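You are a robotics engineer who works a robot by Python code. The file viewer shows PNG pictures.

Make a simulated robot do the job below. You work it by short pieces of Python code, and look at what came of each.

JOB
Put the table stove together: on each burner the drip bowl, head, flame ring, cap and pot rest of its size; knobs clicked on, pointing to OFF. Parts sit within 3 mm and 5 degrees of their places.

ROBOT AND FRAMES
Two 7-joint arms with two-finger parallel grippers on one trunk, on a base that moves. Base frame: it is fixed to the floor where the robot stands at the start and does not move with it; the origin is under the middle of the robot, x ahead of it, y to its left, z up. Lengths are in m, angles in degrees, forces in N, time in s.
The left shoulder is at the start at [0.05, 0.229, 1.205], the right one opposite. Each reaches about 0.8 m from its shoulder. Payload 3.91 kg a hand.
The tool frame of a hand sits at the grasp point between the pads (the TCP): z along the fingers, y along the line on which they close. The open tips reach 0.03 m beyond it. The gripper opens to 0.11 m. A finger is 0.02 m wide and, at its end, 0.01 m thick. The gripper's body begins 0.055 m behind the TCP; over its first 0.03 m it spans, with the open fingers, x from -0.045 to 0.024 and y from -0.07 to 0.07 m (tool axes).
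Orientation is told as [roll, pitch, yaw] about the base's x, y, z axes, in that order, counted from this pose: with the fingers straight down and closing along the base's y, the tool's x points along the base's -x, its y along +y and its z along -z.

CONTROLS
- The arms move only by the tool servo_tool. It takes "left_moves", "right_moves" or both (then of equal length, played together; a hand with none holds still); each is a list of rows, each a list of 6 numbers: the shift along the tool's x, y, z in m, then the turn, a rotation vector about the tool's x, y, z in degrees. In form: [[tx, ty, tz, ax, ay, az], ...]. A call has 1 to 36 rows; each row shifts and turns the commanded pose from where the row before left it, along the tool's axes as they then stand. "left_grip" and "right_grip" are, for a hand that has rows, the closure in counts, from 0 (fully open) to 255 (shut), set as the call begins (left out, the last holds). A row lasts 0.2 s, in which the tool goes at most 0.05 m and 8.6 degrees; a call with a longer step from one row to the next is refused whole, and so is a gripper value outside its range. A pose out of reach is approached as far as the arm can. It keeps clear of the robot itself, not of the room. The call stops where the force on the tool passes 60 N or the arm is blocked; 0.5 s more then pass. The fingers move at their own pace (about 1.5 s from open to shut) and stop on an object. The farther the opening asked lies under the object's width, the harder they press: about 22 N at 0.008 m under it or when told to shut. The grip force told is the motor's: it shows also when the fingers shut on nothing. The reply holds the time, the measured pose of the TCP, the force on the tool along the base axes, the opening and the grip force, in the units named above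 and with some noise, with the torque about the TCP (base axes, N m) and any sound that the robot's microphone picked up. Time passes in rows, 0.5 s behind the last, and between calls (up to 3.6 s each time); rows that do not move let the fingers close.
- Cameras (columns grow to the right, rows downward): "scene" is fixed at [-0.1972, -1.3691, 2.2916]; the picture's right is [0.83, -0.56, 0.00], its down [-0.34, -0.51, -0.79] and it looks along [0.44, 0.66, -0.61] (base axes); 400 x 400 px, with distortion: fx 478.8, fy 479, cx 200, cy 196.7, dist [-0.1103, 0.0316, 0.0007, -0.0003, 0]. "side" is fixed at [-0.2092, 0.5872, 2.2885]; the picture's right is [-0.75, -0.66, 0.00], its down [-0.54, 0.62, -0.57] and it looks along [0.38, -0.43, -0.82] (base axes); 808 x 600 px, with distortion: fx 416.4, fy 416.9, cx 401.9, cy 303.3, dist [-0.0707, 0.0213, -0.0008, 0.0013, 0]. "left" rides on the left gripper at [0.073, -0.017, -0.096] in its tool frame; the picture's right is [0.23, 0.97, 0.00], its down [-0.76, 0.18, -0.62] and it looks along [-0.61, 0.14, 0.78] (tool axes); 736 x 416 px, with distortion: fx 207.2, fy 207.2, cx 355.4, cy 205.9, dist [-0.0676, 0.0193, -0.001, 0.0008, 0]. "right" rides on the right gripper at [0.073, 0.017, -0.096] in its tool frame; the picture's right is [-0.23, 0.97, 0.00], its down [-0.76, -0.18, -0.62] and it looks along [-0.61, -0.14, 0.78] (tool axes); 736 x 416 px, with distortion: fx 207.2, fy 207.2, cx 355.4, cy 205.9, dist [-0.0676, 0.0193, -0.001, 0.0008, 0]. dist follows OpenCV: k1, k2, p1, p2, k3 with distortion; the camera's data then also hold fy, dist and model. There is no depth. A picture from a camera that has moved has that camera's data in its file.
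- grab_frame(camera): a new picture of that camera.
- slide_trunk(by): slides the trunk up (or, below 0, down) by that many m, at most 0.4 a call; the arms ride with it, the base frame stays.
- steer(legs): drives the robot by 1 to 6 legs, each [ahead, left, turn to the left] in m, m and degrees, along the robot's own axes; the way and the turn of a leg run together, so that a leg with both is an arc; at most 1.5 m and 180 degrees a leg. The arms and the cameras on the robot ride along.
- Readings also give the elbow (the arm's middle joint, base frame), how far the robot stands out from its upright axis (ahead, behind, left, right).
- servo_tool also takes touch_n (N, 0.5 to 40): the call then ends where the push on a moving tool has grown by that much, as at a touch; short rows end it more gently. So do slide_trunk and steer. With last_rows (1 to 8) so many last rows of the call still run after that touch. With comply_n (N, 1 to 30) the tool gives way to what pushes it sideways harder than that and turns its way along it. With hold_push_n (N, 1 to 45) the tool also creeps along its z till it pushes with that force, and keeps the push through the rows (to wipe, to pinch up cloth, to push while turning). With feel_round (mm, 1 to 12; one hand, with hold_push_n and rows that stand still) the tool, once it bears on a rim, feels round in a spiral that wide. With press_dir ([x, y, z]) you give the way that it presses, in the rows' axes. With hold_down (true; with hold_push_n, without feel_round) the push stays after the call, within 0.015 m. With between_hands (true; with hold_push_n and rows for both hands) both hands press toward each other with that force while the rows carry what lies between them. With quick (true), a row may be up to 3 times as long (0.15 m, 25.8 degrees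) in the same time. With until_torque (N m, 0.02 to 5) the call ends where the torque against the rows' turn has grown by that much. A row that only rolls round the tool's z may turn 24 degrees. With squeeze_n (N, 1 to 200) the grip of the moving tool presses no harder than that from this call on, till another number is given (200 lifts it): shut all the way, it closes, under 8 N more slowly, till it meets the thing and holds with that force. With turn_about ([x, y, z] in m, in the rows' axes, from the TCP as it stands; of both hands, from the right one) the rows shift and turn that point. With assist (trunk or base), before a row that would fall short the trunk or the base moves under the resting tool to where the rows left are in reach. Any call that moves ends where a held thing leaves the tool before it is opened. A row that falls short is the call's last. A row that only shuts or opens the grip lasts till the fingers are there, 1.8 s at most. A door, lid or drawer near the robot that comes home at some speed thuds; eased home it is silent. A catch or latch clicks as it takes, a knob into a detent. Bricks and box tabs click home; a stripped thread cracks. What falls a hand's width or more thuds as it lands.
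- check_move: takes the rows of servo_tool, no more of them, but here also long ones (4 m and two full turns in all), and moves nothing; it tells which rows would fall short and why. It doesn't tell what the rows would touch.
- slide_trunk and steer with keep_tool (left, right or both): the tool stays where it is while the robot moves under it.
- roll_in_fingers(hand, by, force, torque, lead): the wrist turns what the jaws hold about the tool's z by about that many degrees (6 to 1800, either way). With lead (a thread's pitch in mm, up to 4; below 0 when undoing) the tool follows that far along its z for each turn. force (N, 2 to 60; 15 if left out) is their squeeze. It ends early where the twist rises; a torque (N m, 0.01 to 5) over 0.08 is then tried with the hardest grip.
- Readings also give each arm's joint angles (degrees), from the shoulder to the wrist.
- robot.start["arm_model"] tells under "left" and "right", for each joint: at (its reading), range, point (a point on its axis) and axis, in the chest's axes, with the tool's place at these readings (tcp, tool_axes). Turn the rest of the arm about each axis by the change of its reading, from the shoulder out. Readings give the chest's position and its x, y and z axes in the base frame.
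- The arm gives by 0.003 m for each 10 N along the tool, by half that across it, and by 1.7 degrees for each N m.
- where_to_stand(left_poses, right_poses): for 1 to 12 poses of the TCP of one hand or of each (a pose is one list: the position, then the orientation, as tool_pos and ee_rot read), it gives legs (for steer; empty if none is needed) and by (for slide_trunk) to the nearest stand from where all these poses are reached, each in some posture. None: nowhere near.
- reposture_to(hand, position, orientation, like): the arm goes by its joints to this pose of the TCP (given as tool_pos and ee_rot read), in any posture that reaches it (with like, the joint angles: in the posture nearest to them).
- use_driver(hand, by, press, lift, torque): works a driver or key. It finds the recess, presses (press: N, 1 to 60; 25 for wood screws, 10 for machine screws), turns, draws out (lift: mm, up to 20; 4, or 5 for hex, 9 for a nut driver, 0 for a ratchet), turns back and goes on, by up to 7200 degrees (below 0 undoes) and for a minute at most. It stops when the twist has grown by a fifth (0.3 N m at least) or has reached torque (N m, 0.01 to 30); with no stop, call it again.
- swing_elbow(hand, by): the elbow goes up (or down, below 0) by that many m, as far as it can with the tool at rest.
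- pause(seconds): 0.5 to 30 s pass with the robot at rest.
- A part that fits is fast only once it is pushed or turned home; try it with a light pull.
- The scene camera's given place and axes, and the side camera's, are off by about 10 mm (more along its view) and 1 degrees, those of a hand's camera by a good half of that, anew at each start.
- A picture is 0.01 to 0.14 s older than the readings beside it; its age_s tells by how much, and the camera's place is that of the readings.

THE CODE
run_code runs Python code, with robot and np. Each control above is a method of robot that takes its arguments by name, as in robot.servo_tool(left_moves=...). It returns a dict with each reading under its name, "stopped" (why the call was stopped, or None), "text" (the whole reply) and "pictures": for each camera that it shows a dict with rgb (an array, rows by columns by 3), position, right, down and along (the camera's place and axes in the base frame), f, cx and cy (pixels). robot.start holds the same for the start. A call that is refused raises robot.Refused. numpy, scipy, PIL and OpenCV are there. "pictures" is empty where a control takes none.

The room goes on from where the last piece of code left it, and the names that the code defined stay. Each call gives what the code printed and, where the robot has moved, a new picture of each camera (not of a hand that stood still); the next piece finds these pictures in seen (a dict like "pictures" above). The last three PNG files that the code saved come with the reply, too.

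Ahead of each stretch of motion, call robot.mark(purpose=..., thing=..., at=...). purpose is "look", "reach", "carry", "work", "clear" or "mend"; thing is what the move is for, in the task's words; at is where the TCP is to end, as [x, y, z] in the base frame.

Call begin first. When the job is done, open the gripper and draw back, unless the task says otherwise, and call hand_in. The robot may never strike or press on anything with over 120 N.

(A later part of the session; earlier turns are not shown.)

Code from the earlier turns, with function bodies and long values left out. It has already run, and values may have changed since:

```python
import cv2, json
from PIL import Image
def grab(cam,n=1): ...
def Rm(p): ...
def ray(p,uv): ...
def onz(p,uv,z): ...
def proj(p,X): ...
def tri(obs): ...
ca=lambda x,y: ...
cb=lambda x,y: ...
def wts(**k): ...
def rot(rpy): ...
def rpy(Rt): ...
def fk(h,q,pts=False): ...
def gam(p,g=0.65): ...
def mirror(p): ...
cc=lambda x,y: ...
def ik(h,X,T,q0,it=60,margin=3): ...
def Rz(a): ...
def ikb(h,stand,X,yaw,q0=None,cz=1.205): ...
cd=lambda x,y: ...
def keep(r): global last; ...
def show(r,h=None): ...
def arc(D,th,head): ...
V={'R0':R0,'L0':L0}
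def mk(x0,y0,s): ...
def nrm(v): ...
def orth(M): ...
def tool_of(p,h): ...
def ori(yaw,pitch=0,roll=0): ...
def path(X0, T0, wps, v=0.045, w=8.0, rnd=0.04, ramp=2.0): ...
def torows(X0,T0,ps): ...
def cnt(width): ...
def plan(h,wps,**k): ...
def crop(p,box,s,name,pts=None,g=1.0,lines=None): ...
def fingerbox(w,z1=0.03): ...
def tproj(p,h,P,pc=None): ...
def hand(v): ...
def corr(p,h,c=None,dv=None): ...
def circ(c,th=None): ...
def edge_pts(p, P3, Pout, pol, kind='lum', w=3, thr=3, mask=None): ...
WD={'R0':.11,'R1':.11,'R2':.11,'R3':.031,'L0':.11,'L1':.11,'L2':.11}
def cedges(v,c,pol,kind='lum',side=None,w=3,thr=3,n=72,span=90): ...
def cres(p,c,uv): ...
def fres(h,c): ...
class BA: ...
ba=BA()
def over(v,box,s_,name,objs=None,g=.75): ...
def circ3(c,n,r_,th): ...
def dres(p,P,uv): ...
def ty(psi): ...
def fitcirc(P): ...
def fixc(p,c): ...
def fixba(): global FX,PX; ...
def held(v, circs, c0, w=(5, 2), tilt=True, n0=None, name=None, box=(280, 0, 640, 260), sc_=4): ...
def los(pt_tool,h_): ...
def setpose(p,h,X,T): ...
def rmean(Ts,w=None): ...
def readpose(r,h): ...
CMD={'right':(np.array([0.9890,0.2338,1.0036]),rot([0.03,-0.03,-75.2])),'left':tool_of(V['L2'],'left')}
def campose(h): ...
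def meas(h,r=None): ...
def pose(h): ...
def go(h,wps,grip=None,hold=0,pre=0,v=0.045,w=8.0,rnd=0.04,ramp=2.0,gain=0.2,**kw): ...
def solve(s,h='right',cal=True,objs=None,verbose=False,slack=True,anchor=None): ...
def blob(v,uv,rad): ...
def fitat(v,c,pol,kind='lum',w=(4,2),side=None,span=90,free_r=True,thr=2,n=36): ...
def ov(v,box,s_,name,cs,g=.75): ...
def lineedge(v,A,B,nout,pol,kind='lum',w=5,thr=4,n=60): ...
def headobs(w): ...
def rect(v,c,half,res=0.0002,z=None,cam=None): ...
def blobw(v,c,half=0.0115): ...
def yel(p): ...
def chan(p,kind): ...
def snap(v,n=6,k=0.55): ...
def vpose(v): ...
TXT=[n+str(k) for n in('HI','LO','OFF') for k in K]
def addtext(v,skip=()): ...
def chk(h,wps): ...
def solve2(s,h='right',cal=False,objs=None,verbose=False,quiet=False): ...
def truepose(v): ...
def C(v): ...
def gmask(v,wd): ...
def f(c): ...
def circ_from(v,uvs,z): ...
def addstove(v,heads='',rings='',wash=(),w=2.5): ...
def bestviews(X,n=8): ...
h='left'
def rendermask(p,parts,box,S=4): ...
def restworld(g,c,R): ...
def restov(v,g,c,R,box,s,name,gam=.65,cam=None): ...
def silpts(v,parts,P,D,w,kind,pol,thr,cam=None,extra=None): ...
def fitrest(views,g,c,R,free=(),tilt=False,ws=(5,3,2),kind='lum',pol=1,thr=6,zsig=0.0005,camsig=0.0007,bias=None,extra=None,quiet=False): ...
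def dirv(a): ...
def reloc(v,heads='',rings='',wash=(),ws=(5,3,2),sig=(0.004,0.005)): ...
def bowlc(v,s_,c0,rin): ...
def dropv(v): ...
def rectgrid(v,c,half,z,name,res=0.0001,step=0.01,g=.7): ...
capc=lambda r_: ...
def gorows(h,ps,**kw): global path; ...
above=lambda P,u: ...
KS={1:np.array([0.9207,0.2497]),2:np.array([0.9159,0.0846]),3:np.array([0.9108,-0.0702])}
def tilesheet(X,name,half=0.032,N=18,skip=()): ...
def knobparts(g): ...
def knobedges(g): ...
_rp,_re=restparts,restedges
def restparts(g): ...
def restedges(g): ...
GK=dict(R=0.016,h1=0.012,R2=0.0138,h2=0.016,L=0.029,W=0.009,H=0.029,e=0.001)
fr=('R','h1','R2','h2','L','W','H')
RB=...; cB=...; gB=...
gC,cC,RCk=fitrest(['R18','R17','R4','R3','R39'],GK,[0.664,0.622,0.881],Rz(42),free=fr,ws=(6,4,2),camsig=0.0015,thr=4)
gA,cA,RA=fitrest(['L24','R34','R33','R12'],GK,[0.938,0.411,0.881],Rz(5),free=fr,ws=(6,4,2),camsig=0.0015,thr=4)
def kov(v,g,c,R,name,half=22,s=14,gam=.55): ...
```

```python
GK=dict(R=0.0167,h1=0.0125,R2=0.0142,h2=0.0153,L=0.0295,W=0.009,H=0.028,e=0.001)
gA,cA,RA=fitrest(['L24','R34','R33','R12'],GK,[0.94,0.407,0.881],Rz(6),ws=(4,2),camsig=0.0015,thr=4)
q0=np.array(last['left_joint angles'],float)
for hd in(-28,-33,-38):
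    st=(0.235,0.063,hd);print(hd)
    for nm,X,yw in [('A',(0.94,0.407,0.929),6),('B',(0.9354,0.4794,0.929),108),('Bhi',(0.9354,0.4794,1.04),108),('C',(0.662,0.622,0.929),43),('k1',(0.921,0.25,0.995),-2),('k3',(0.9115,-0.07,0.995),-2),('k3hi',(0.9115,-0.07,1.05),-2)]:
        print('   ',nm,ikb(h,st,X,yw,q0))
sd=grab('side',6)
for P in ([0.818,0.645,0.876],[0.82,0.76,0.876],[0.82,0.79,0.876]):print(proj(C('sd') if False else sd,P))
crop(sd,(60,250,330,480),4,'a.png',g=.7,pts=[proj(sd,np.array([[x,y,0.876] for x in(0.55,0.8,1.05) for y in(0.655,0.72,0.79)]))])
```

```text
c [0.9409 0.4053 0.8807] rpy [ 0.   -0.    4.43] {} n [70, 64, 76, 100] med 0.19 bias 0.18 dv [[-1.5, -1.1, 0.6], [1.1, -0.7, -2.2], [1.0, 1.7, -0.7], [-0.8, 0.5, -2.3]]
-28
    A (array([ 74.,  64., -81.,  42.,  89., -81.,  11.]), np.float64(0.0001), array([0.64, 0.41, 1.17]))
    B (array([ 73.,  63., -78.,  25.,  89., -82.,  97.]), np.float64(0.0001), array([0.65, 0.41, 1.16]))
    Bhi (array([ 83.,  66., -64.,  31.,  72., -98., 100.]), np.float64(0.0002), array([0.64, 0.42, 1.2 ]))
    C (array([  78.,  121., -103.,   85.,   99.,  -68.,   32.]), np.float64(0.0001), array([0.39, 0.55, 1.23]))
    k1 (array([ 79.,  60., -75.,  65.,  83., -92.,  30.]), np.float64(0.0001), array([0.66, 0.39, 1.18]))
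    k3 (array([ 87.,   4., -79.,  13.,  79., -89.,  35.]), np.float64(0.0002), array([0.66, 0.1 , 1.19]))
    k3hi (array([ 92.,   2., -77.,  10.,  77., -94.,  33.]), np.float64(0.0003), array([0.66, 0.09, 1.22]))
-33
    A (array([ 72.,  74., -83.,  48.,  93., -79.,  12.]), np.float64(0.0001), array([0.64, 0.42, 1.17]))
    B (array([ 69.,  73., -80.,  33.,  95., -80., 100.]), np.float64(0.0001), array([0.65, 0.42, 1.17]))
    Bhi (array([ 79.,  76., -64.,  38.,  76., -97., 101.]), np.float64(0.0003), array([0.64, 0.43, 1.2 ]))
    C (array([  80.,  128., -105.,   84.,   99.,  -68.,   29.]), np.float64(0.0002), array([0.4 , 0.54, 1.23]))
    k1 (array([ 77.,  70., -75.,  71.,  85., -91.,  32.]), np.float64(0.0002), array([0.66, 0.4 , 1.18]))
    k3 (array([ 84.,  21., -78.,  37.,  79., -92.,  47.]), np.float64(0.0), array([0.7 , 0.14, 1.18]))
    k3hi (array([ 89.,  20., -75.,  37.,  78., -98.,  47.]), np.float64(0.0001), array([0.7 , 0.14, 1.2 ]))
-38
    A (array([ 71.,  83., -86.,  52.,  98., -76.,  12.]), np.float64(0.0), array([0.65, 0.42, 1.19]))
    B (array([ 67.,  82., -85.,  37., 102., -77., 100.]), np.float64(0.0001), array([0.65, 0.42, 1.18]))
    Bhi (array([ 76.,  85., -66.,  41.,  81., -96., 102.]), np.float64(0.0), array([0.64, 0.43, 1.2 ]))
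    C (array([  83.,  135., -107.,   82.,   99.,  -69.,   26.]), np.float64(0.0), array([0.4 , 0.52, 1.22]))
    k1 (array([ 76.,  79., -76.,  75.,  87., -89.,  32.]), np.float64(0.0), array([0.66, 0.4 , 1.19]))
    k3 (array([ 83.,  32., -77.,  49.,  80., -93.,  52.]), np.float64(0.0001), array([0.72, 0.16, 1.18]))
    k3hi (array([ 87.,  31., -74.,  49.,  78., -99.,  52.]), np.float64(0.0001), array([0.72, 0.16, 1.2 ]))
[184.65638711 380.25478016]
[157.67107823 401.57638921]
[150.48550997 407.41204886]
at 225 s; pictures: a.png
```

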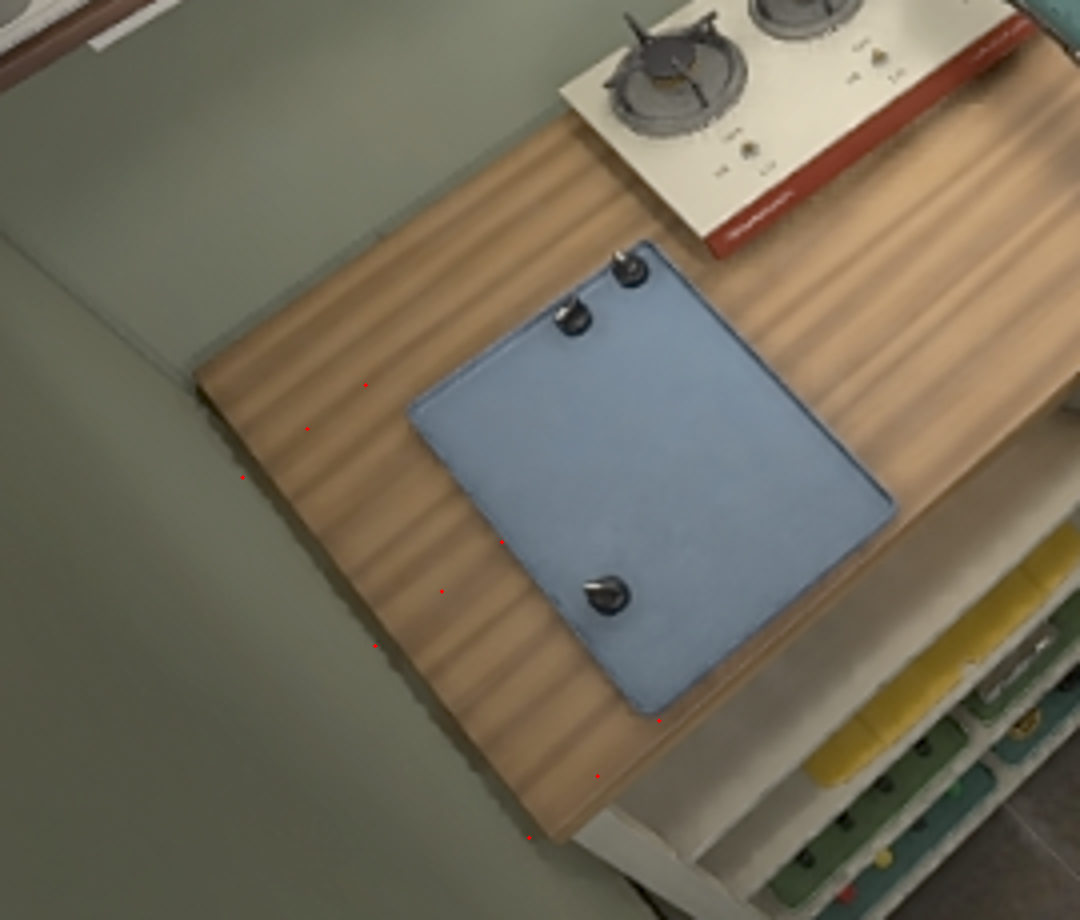

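```python
robot.mark(purpose='reach',thing='knob',at=[0.662,0.622,0.929])
r=keep(robot.steer(legs=[[0,0,53]]));show(r)
for hh in('left','right'):CMD[hh]=meas(hh,r)
snap('L66',8)
crop(V['L66'],(0,0,736,416),2,'a.png',g=.7)
Tg=ori(43.4)
print(chk(h,[([0.672,0.621,1.0],Tg),([0.6621,0.6224,0.965],Tg),([0.6621,0.6224,0.929],Tg),([0.6621,0.6224,1.0],Tg),([0.91,-0.06,1.05],ori(-1.85)),([0.9115,-0.07,0.99],ori(-1.85))]))
```

```text
t 227.9 stopped=None base=[0.2337, 0.0647, -37.0] chest=[0.2356, 0.0618, 1.2047]
 left pos=[0.8603, 0.6013, 1.0792] rot=[-0.1, -0.2, 50.8] F=[-0.2, 0.4, -0.7] T=[0.01, 0.03, -0.02] w=0.0474 gf=0.0 q=[79.1, 94.5, -60.4, 35.2, 75.0, -101.2, 27.5]
 right pos=[0.1264, -0.4087, 1.1272] rot=[-0.3, -0.3, -93.1] F=[0.3, -0.1, 0.9] T=[-0.01, -0.01, 0.03] w=0.11 gf=0.0 q=[75.1, 121.0, -54.4, 132.3, -69.0, 101.4, -108.3]
every row is in reach
at 228 s; pictures: scene, right, left, side, a.png
```

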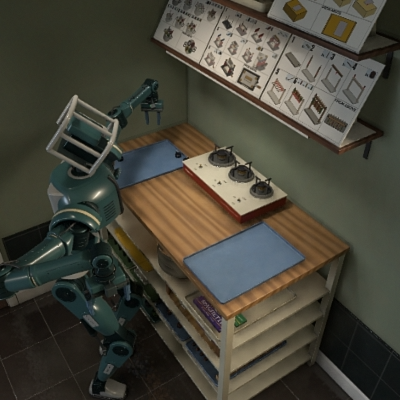

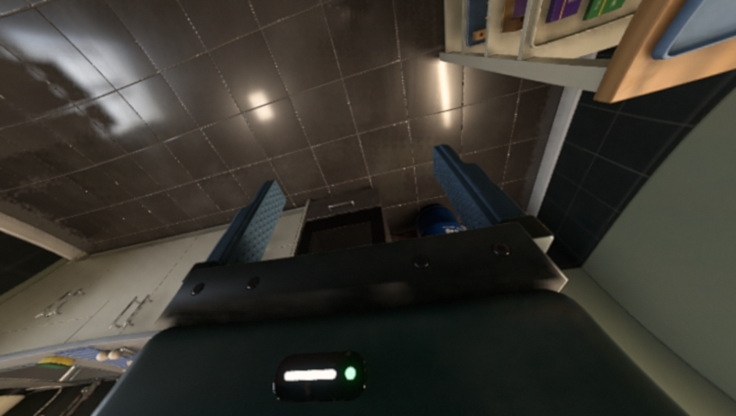

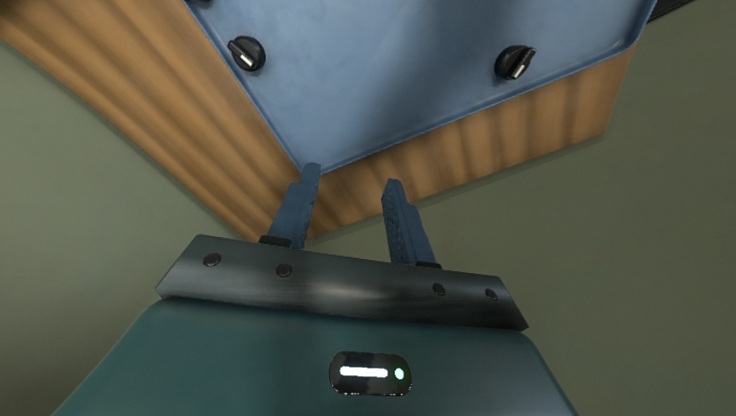

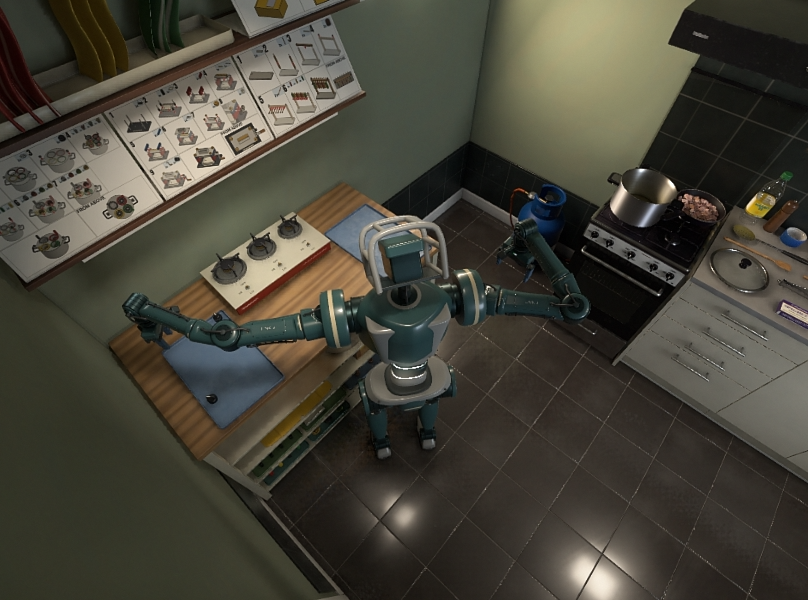

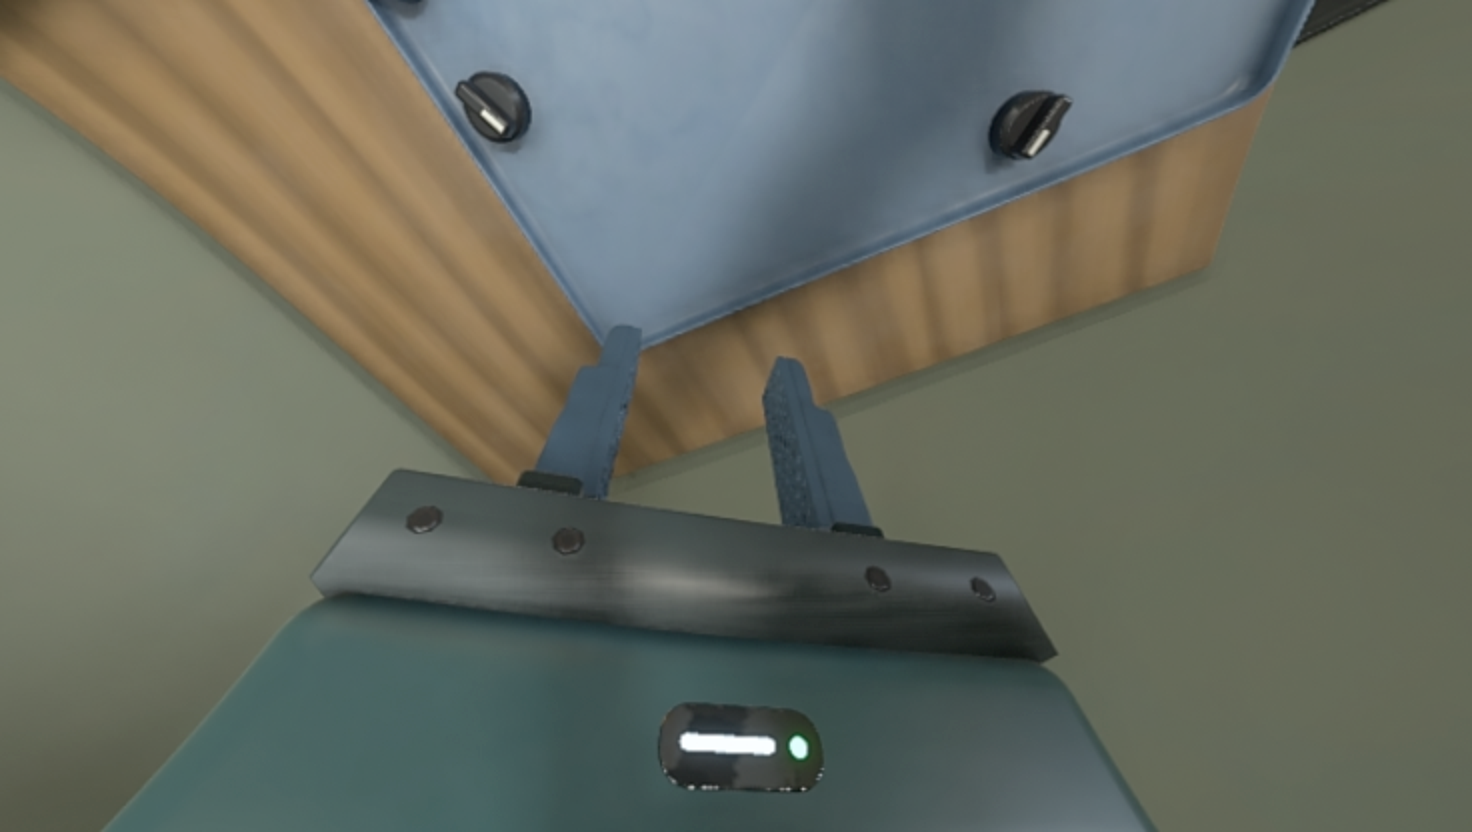

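```python
g2,c2,R2=fitrest(['L66'],GK,cC,RCk,ws=(5,3,2),thr=4)
go(h,[([0.675,0.621,1.0],Tg),([0.6621,0.6224,0.96],Tg)],grip=cnt(0.032),rnd=0.03,hold=1)
snap('L67',8);v='L67'
g2,c2,R2=fitrest([v],GK,cC,RCk,ws=(5,3,2),thr=4,zsig=0.001)
X,T=vpose(v);print('knob in tool',T.T@(c2-X),rpy(T))
kov(v,GK,c2,R2,'a.png',45,11);
```

```text
c [0.6625 0.6243 0.8811] rpy [ 0.   -0.   45.38] {} n [102] med 0.11 bias 0.31 dv [[-0.0, -0.0, 0.0]]
t230.1 9rows cmd [0.6618 0.6223 0.9599] [-0.   0.  43.4] meas-cmd [-1.4 -0.7 -0.7] [-0.2 -0.1  0.1] F [-0.4, -0.3, -0.7] M [0.01, 0.01, 0.02] w 0.0314 gf 0.1 
    q [89.4, 136.5, -100.4, 84.2, 91.8, -79.2, 28.1] chest [0.2352, 0.0633, 1.2068]
c [0.6621 0.6239 0.8829] rpy [ 0.   -0.   43.81] {} n [85] med 0.08 bias 0.07 dv [[0.0, -0.0, 0.0]]
knob in tool [-0.00200986  0.00096176  0.07662893] [-1.33853139e-01  3.32628169e-02  4.34822483e+01]
at 230 s; pictures: scene, left, side, a.png
```

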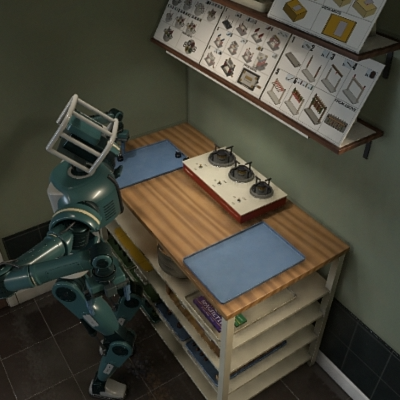

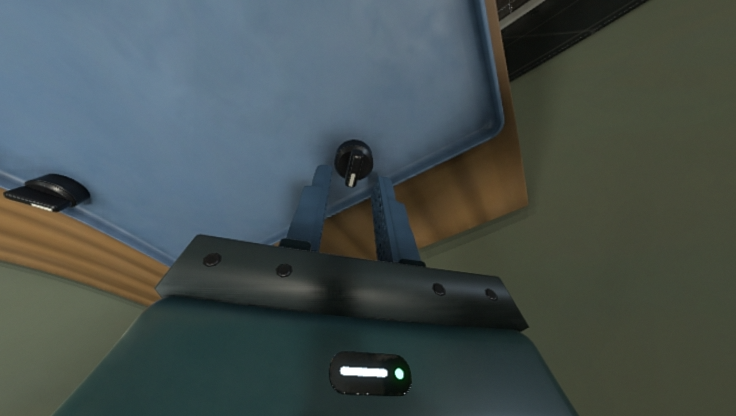

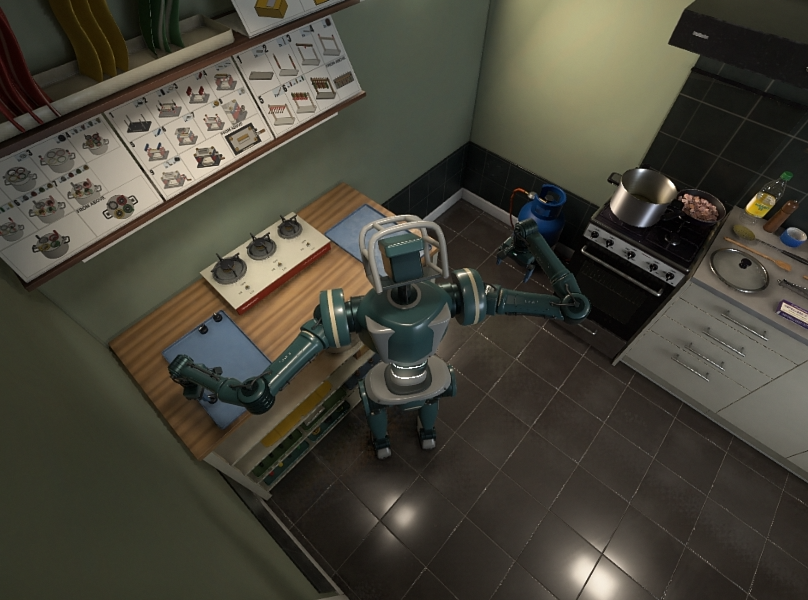

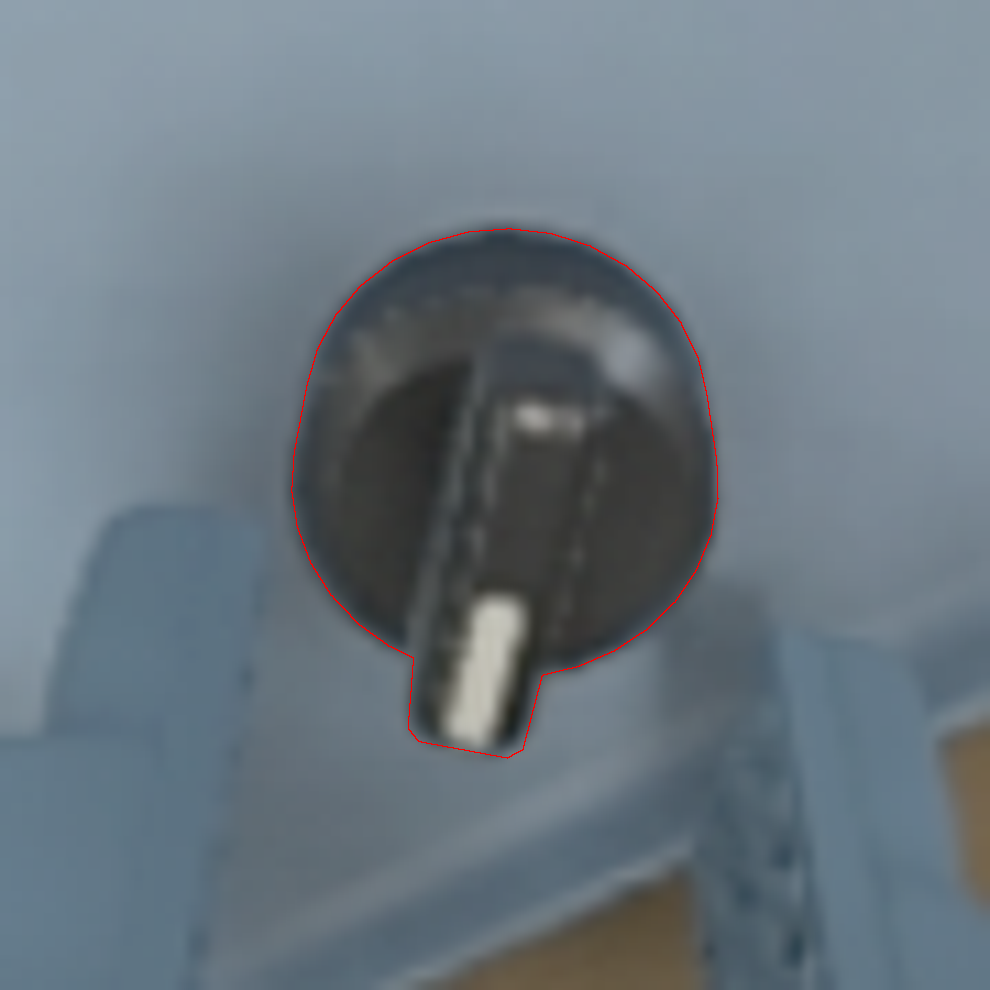

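```python
X0,T0=pose(h)
go(h,[(X0+T0@np.array([-0.0013,0.001,0.0297]),ori(43.7))],v=0.02,ramp=1.5,hold=1)
snap('L68',8);v='L68'
g2,c2,R2=fitrest([v],GK,c2,R2,ws=(4,3,2),thr=4,zsig=0.001)
X,T=vpose(v);print('knob in tool',T.T@(c2-X),rpy(T),X)
kov(v,GK,c2,R2,'a.png',50,10);
```

```text
t231.1 4rows cmd [0.6618 0.6239 0.9303] [-0.   0.  43.7] meas-cmd [-1.7  0.3  0.5] [-0.2 -0.  -0.1] F [-0.1, -0.7, -0.9] M [0.01, -0.01, 0.02] w 0.0314 gf 0.0 
    q [91.8, 135.5, -105.5, 82.2, 90.9, -75.7, 27.4] chest [0.2352, 0.0633, 1.2068]
c [0.6617 0.6235 0.8836] rpy [ 0.   -0.   44.01] {} n [53] med 0.11 bias -0.18 dv [[-0.0, -0.0, 0.0]]
knob in tool [-0.00018196 -0.00081114  0.04694429] [-0.11993283  0.07589428 43.61026886] [0.6610264  0.62407622 0.93049813]
at 231 s; pictures: scene, left, side, a.png
```

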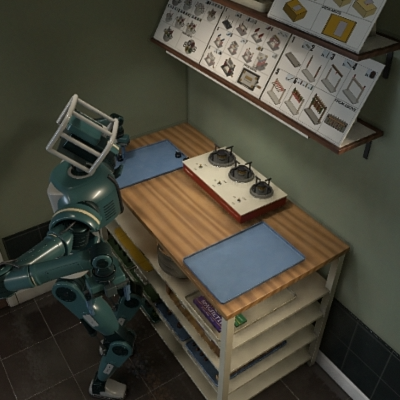

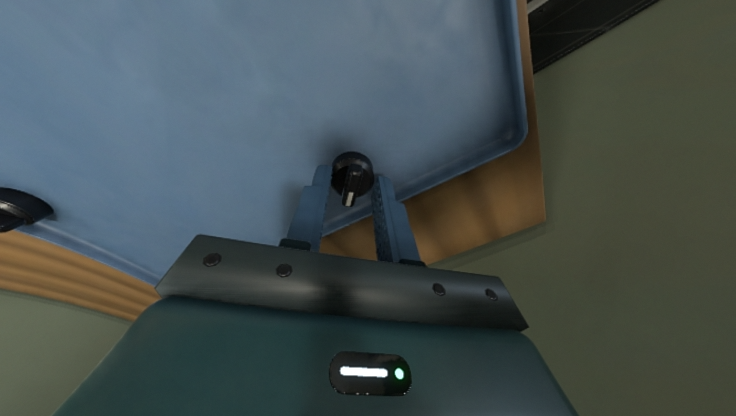

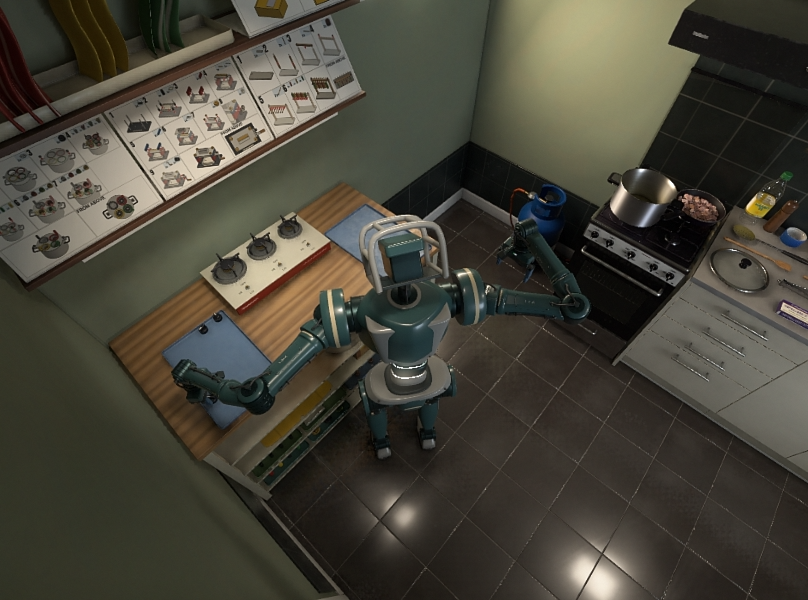

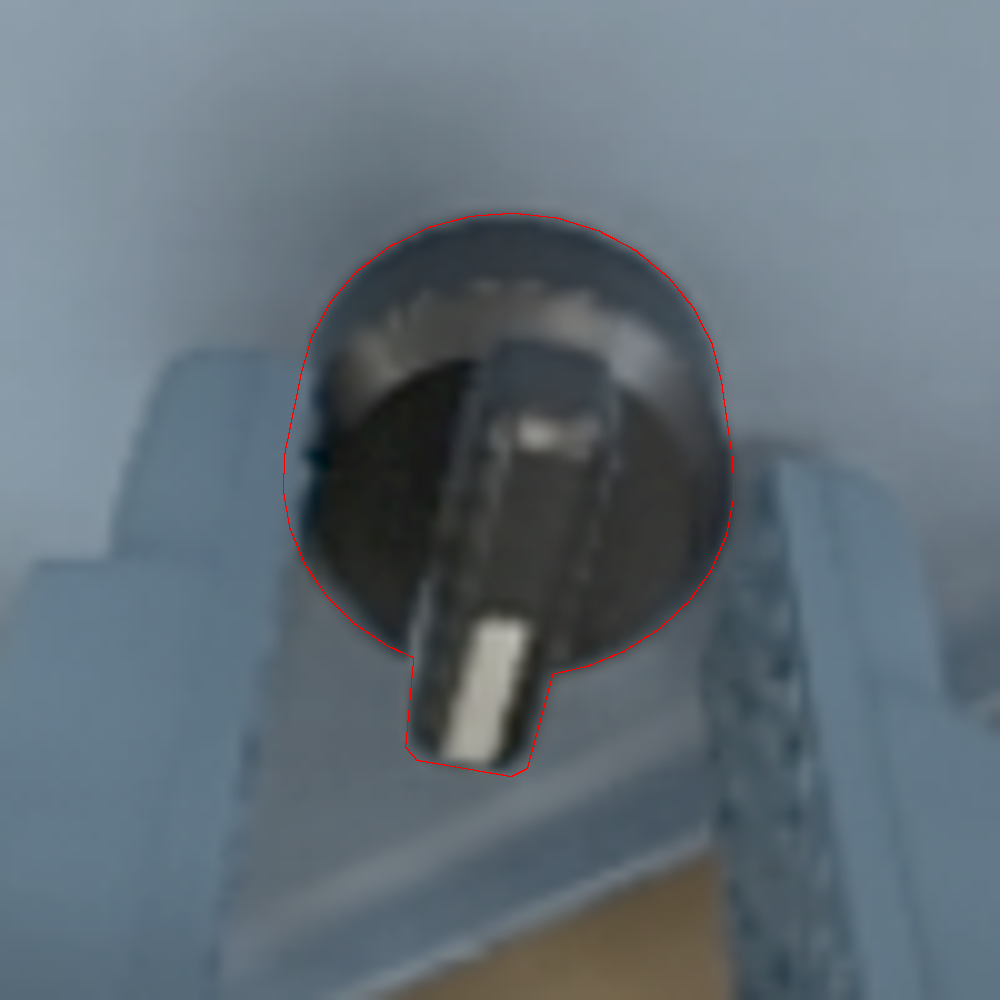

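```python
go(h,[],grip=255,hold=2)
snap('L69',8);v='L69'
g2,c3,R3=fitrest([v],GK,c2,R2,ws=(4,3,2),thr=4,zsig=0.0005,bias=0)
X,T=vpose(v);kt=T.T@(c3-X);print('knob in tool',kt,rpy(T),X)
kov(v,GK,c3,R3,'a.png',50,10);
g2,cB2,RB2=fitrest(['L66'],GK,cB,RB,ws=(5,3,2),thr=4,zsig=1e-4)
for vv in('L67',):
    for z in(0.881,0.883,0.879):
        fitrest([vv],GK,[cB2[0],cB2[1],z],RB2,ws=(8,5,3,2),thr=4,zsig=1e-5);fitrest([vv],GK,[c2[0],c2[1],z],R2,ws=(5,3,2),thr=4,zsig=1e-5)
```

```text
t232.1 2rows cmd [0.6618 0.6239 0.9303] [-0.   0.  43.7] meas-cmd [-0.5 -0.   1. ] [-0.2 -0.  -0.2] F [-0.3, -0.9, 0.7] M [0.0, 0.02, -0.02] w 0.0089 gf 21.7 
    q [91.7, 135.5, -105.4, 82.2, 91.0, -75.8, 27.4] chest [0.2351, 0.0632, 1.2068]
c [0.6619 0.6239 0.8835] rpy [ 0.   -0.   42.08] {} n [24] med 0.04 bias -0.0 dv [[0.0, 0.0, -0.0]]
knob in tool [-0.00032852 -0.00019124  0.04733715] [-0.12255371  0.08027354 43.57448807] [0.66147554 0.6239048  0.93079432]
c [0.9364 0.4801 0.8809] rpy [  0.    -0.   109.02] {} n [99] med 0.08 bias 0.24 dv [[0.0, 0.0, -0.0]]
c [0.9358 0.481  0.881 ] rpy [  0.    0.  108.7] {} n [83] med 0.11 bias 0.03 dv [[0.0, -0.0, 0.0]]
c [0.6626 0.6246 0.881 ] rpy [ 0.   -0.   43.88] {} n [86] med 0.08 bias 0.29 dv [[-0.0, 0.0, 0.0]]
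c [0.9321 0.4819 0.883 ] rpy [  0.     0.   108.59] {} n [83] med 0.14 bias -0.19 dv [[0.0, -0.0, -0.0]]
c [0.6621 0.6238 0.883 ] rpy [ 0.   -0.   43.74] {} n [83] med 0.07 bias 0.05 dv [[0.0, 0.0, 0.0]]
c [0.9396 0.4801 0.879 ] rpy [  0.     0.   108.58] {} n [87] med 0.11 bias 0.26 dv [[0.0, -0.0, 0.0]]
c [0.6632 0.6254 0.879 ] rpy [ 0.   -0.   44.63] {} n [89] med 0.09 bias 0.52 dv [[-0.0, 0.0, 0.0]]
at 232 s; pictures: scene, left, side, a.png
```

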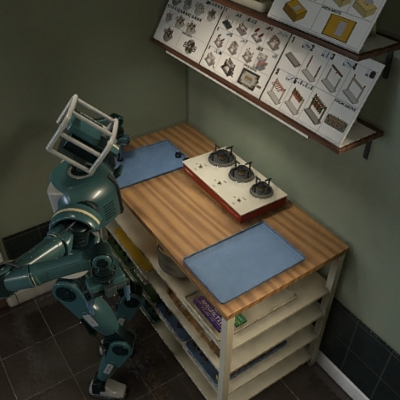

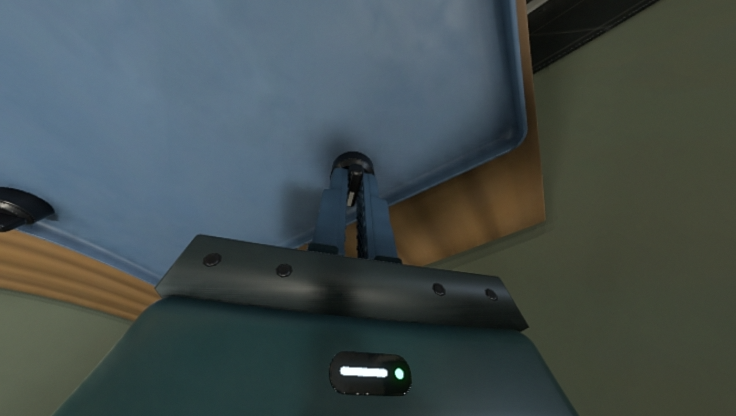

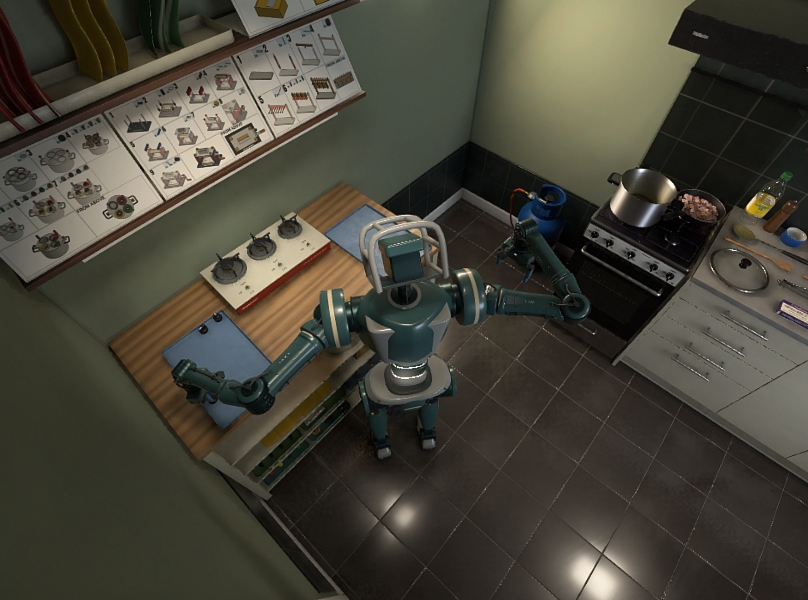

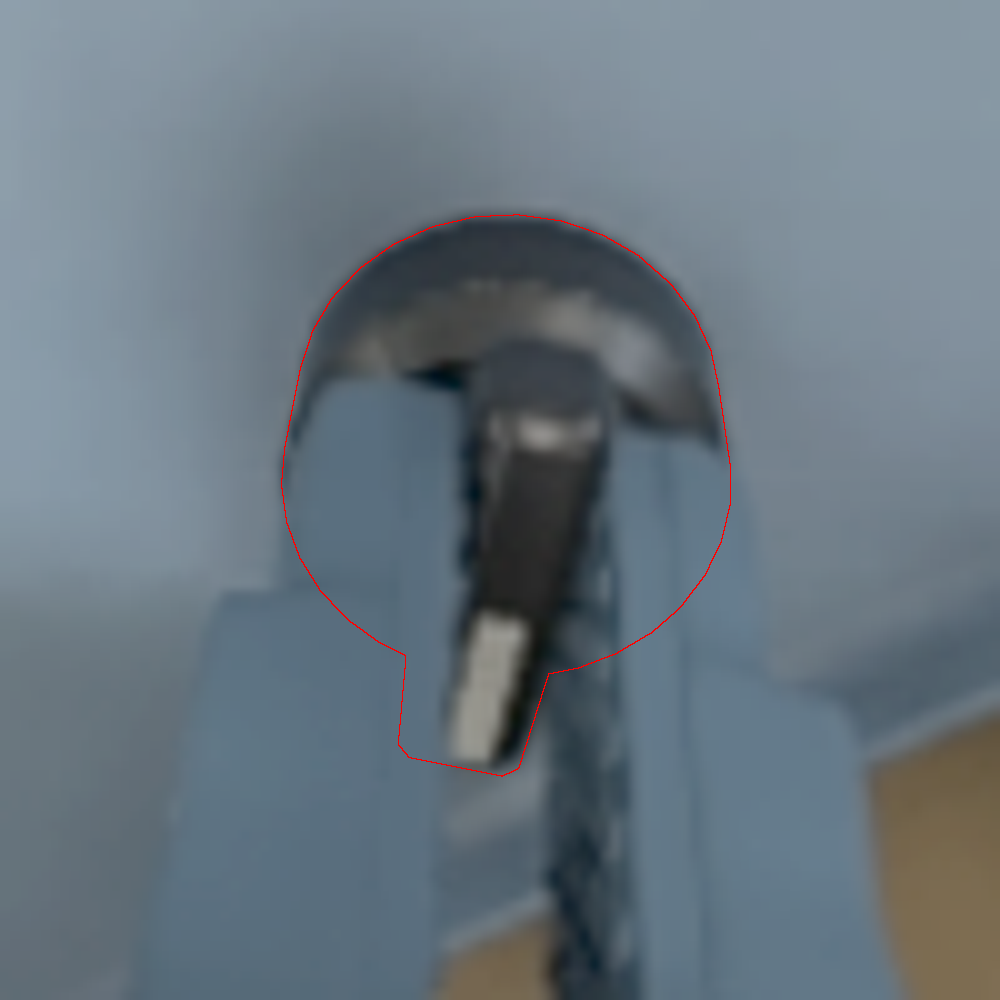

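```python
g2,c2,R2=fitrest(['L68'],GK,[c2[0],c2[1],0.881],R2,ws=(4,3,2),thr=4,zsig=1e-5)
X,T=vpose('L68');print(T.T@(c2-X))
g2,c3,R3=fitrest(['L69'],GK,[c2[0],c2[1],0.881],R2,ws=(4,3,2),thr=4,zsig=1e-5,bias=0.2)
X,T=vpose('L69');kt=T.T@(c3-X);print(kt)
kt=np.array([kt[0],0.0,kt[2]])
for nm in TXT:print(nm,ba.p(nm).round(4),end='; ')
Tp=ori(-1.8);K3=np.array([0.9114,-0.0703,0.967])
Xp=K3-Tp@kt+[0.001,0.0005,0.001];print(Xp)
X0,T0=pose(h)
wps=[(X0+[0.002,-0.002,0.05],None),([0.74,0.44,1.05],ori(32)),([Xp[0]-0.004,Xp[1]+0.015,1.055],Tp),(Xp,Tp)]
print(chk(h,wps))
robot.mark(purpose='carry',thing='knob',at=(Xp+[0,0,-0.018]).tolist())
go(h,wps,rnd=0.03,ramp=2.5,hold=2)
snap('L70',8);v='L70'
crop(V[v],(0,0,736,416),2,'a.png',g=.7,pts=[proj(C(v),np.array([ba.p(n) for n in TXT if np.linalg.norm(ba.p(n)[:2]-Xp[:2])<0.25]))])
```

```text
c [0.6626 0.6247 0.881 ] rpy [ 0.   -0.   44.67] {} n [53] med 0.13 bias 0.24 dv [[-0.0, 0.0, 0.0]]
[-0.00162846 -0.00054958  0.04949705]
c [0.6625 0.6249 0.881 ] rpy [ 0.   -0.   41.61] {} n [24] med 0.03 bias 0.2 dv [[-0.0, -0.0, 0.0]]
[-1.48974882e-03  7.10516779e-05  4.97922420e-02]
HI1 [0.9218 0.2843 0.9456]; HI2 [0.9171 0.1192 0.9461]; HI3 [ 0.9118 -0.0362  0.9452]; LO1 [0.8892 0.2507 0.946 ]; LO2 [0.8846 0.0854 0.9462]; LO3 [ 0.8798 -0.0695  0.9465]; OFF1 [0.9525 0.2497 0.9456]; OFF2 [0.9476 0.0844 0.9459]; OFF3 [ 0.9431 -0.0704  0.9463]; [ 0.91091099 -0.06975321  1.01779224]
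every row is in reach
t236.8 23rows cmd [ 0.9109 -0.0697  1.0176] [ 0.   0.  -1.8] meas-cmd [-0.3  0.4 -0.9] [ 0.1  0.2 -0. ] F [0.1, 0.4, 0.1] M [-0.06, 0.01, 0.0] w 0.0089 gf 21.9 
    q [86.0, 30.4, -78.9, 47.5, 81.4, -94.5, 51.9] chest [0.2351, 0.0639, 1.2024]
at 237 s; pictures: scene, left, side, a.png
```

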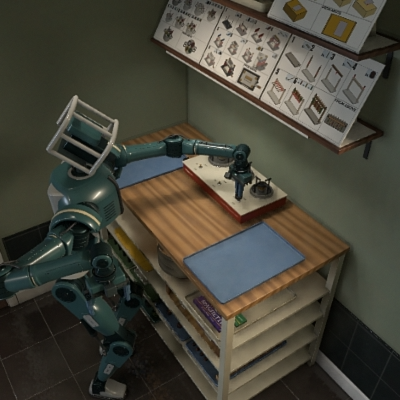

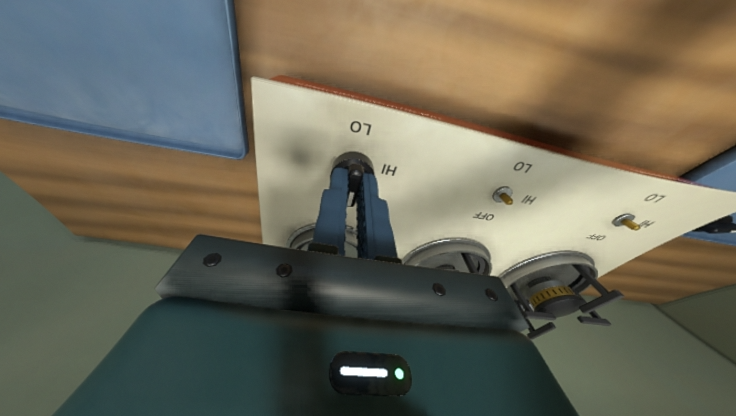

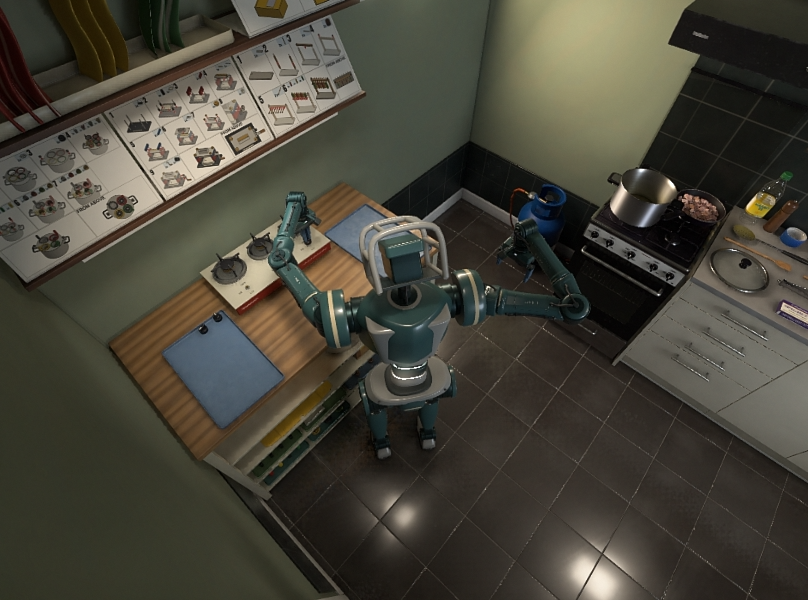

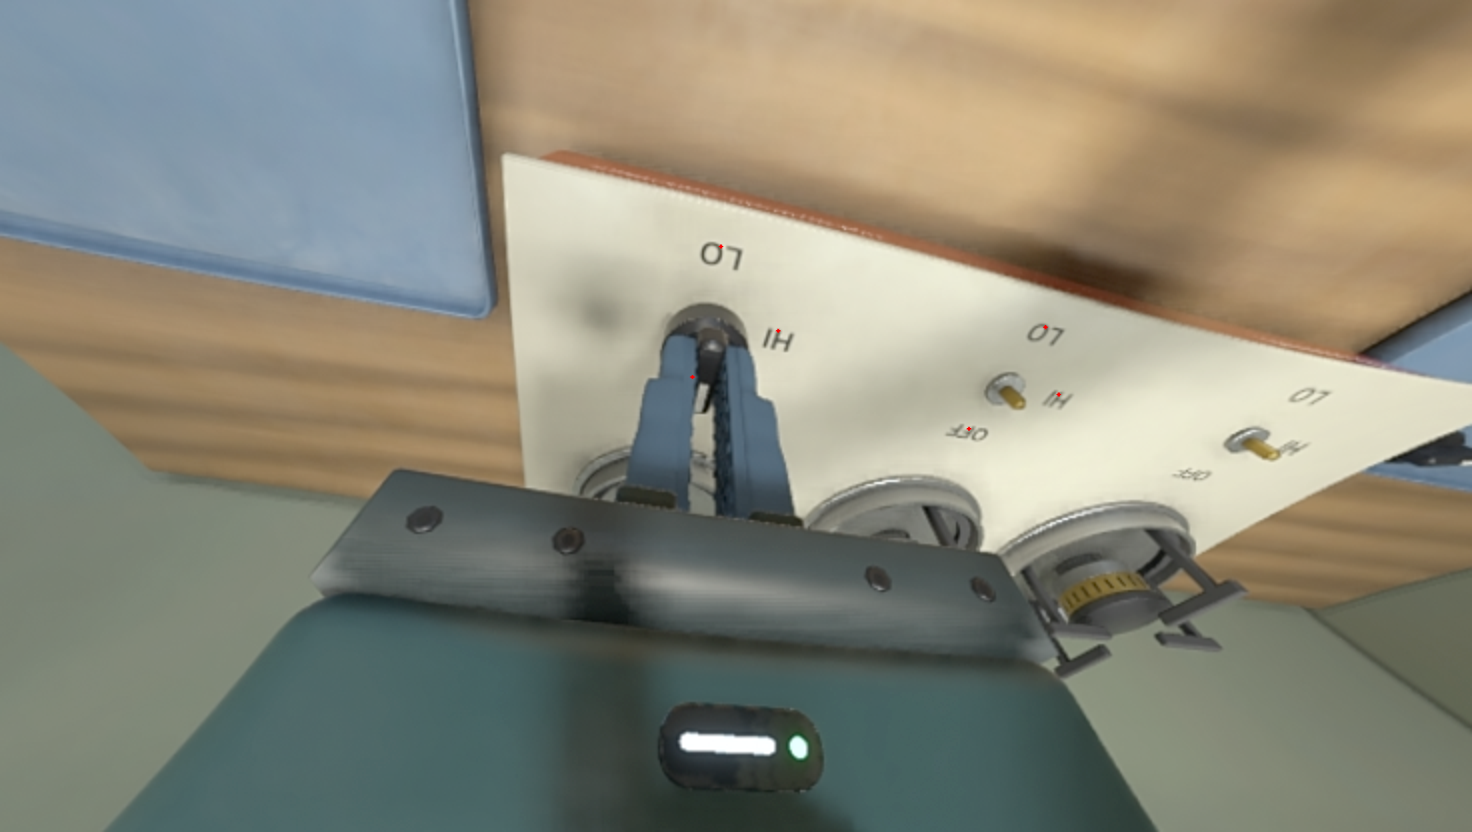

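```python
print([k for k in ba.par if 'HI3' in k or k.startswith('k3')],{k:v_ for k,v_ in ba.prior.items() if 'HI' in k or k[0]=='k'})
for nm in TXT:
    if nm+'.z' in ba.par:ba.prior[nm+'.z']=(0.946,0.0001)
ba.DD[v]=np.r_[-0.0035,0,-0.001,0,0,0]
Xt,Tt=reloc(v,'','',[2],ws=(3,2,1.5))
print('knob',Xt+Tt@kt,[ba.c('k%d'%k,'wash').round(4) for k in(1,2,3)])
for nm in TXT:print(nm,(ba.p(nm)[:2]-ba.c('k'+nm[-1],'wash')[:2]).round(4),end='; ')
g2,c4,R4=fitrest([v],GK,Xt+Tt@kt,Tt@ori(0).T,ws=(3,2),thr=4,zsig=1e-5,bias=0.1)
kov(v,GK,Xt+Tt@kt,Tt@ori(0).T,'a.png',50,10);
```

```text
['HI3.x', 'HI3.y', 'HI3.z', 'k3.x', 'k3.y', 'k3.wash.z', 'k3.wash.r'] {'HI1.z': (0.946, 0.0007), 'HI2.z': (0.946, 0.0007), 'HI3.z': (0.946, 0.0007), 'k1.wash.z': (0.9462, 0.0002), 'k2.wash.z': (0.9462, 0.0002), 'k3.wash.z': (0.9462, 0.0002)}
[('HI2', [1.5, -0.7]), ('LO2', [1.4, -0.7]), ('LO3', [0.7, -0.5]), ('OFF2', [2.1, -0.6])]
[('HI2', [0.1, 0.0]), ('LO2', [0.1, 0.2]), ('LO3', [-0.1, 0.1]), ('OFF2', [0.7, -0.2])]
[('HI2', [0.1, 0.0]), ('LO2', [0.1, 0.2]), ('LO3', [-0.1, 0.1]), ('OFF2', [0.7, -0.2])]
   L70 k2 wash 18 mean -0.03 rms 0.09
   L70 HI2 [-0.1 -0. ]
   L70 LO2 [-0.1 -0.2]
   L70 LO3 [ 0.1 -0.1]
   L70 OFF2 [-0.7  0.2]
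L70 offset [-3.2 -0.8 -1.2] [-0.01 -0.01 -0.24]
tool [ 0.9076 -0.0702  1.0161] [ 0.04  0.13 -2.05] CMD [ 0.9109 -0.0697  1.0176]
knob [ 0.9089365  -0.07025668  0.9662635 ] [array([0.9208, 0.2498, 0.9463, 0.0096]), array([0.9159, 0.0845, 0.9462, 0.0095]), array([ 0.9114, -0.0704,  0.9462,  0.0093])]
HI1 [0.0011 0.0345]; HI2 [0.0012 0.0347]; HI3 [0.0009 0.0345]; LO1 [-0.0316  0.0008]; LO2 [-0.0313  0.0008]; LO3 [-0.0318  0.0009]; OFF1 [ 0.0318 -0.0001]; OFF2 [ 0.0317 -0.0001]; OFF3 [ 0.0317 -0.    ]; c [ 0.9088 -0.0702  0.9663] rpy [ 0.04  0.13 -9.32] {} n [25] med 0.04 bias 0.1 dv [[0.0, -0.0, 0.0]]
at 237 s; pictures: a.png
```

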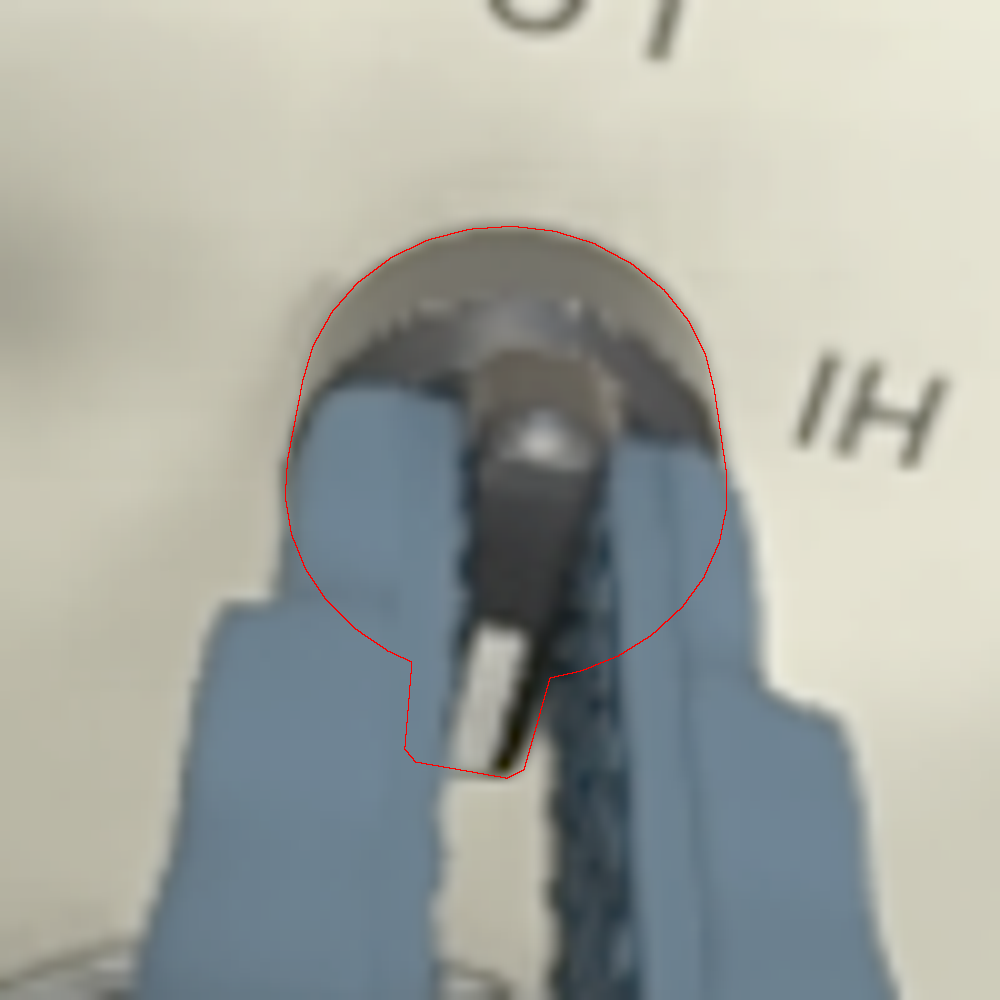

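```python
X0,T0=pose(h);d=np.array([0.0021,-0.0001,0]);T1=ori(-1.65)
ps=[(X0+d+[0,0,-0.0005],T1),(X0+d+[0,0,-0.0015],T1)]+[(X0+d+[0,0,-0.0015-0.003*i],T1) for i in range(1,8)]
gorows(h,ps,touch_n=4)
snap('L71',8);v='L71'
ba.DD[v]=ba.DD['L70'].copy()
Xt,Tt=reloc(v,'','',[2],ws=(3,2,1.5))
print('knob',Xt+Tt@kt,'meas',meas(h)[0])
kov(v,GK,Xt+Tt@kt,Tt@ori(0).T,'a.png',50,10);
```

```text
t239.2 9rows cmd [ 0.913  -0.0698  1.0004] [ 0.   0.  -1.6] meas-cmd [-1.5  0.1 -0. ] [ 0.   0.2 -0.1] F [-2.2, 0.8, -0.5] M [0.0, -0.05, 0.04] w 0.0089 gf 21.9 
    q [84.4, 29.7, -78.7, 46.0, 80.8, -92.9, 51.0] chest [0.235, 0.064, 1.2023]
    ['heard: snap', "stopped in row 9 (left hand): the force on the tool changed by as much as was asked; the commanded pose now lies on the row's line, as far along as the tool got"]
[('HI2', [0.0, -0.5]), ('LO2', [0.7, -0.5]), ('LO3', [0.3, -0.9]), ('OFF2', [0.5, -0.8])]
[('HI2', [-0.2, 0.0]), ('LO2', [0.2, 0.1]), ('LO3', [-0.1, 0.1]), ('OFF2', [0.2, -0.2])]
[('HI2', [-0.2, 0.0]), ('LO2', [0.2, 0.1]), ('LO3', [-0.1, 0.1]), ('OFF2', [0.3, -0.2])]
   L71 k2 wash 18 mean 0.02 rms 0.13
   L71 HI2 [ 0.2 -0. ]
   L71 LO2 [-0.2 -0.1]
   L71 LO3 [ 0.1 -0.1]
   L71 OFF2 [-0.3  0.2]
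L71 offset [-2.4 -0.9 -1.1] [ 0.05 -0.06 -0.15]
tool [ 0.9097 -0.0706  0.9993] [ 0.07  0.05 -1.88] CMD [ 0.913  -0.0698  1.0004]
knob [ 0.91114718 -0.07061617  0.94951795] meas [ 0.91147113 -0.06970551  1.00041219]
at 239 s; pictures: scene, left, side, a.png
```

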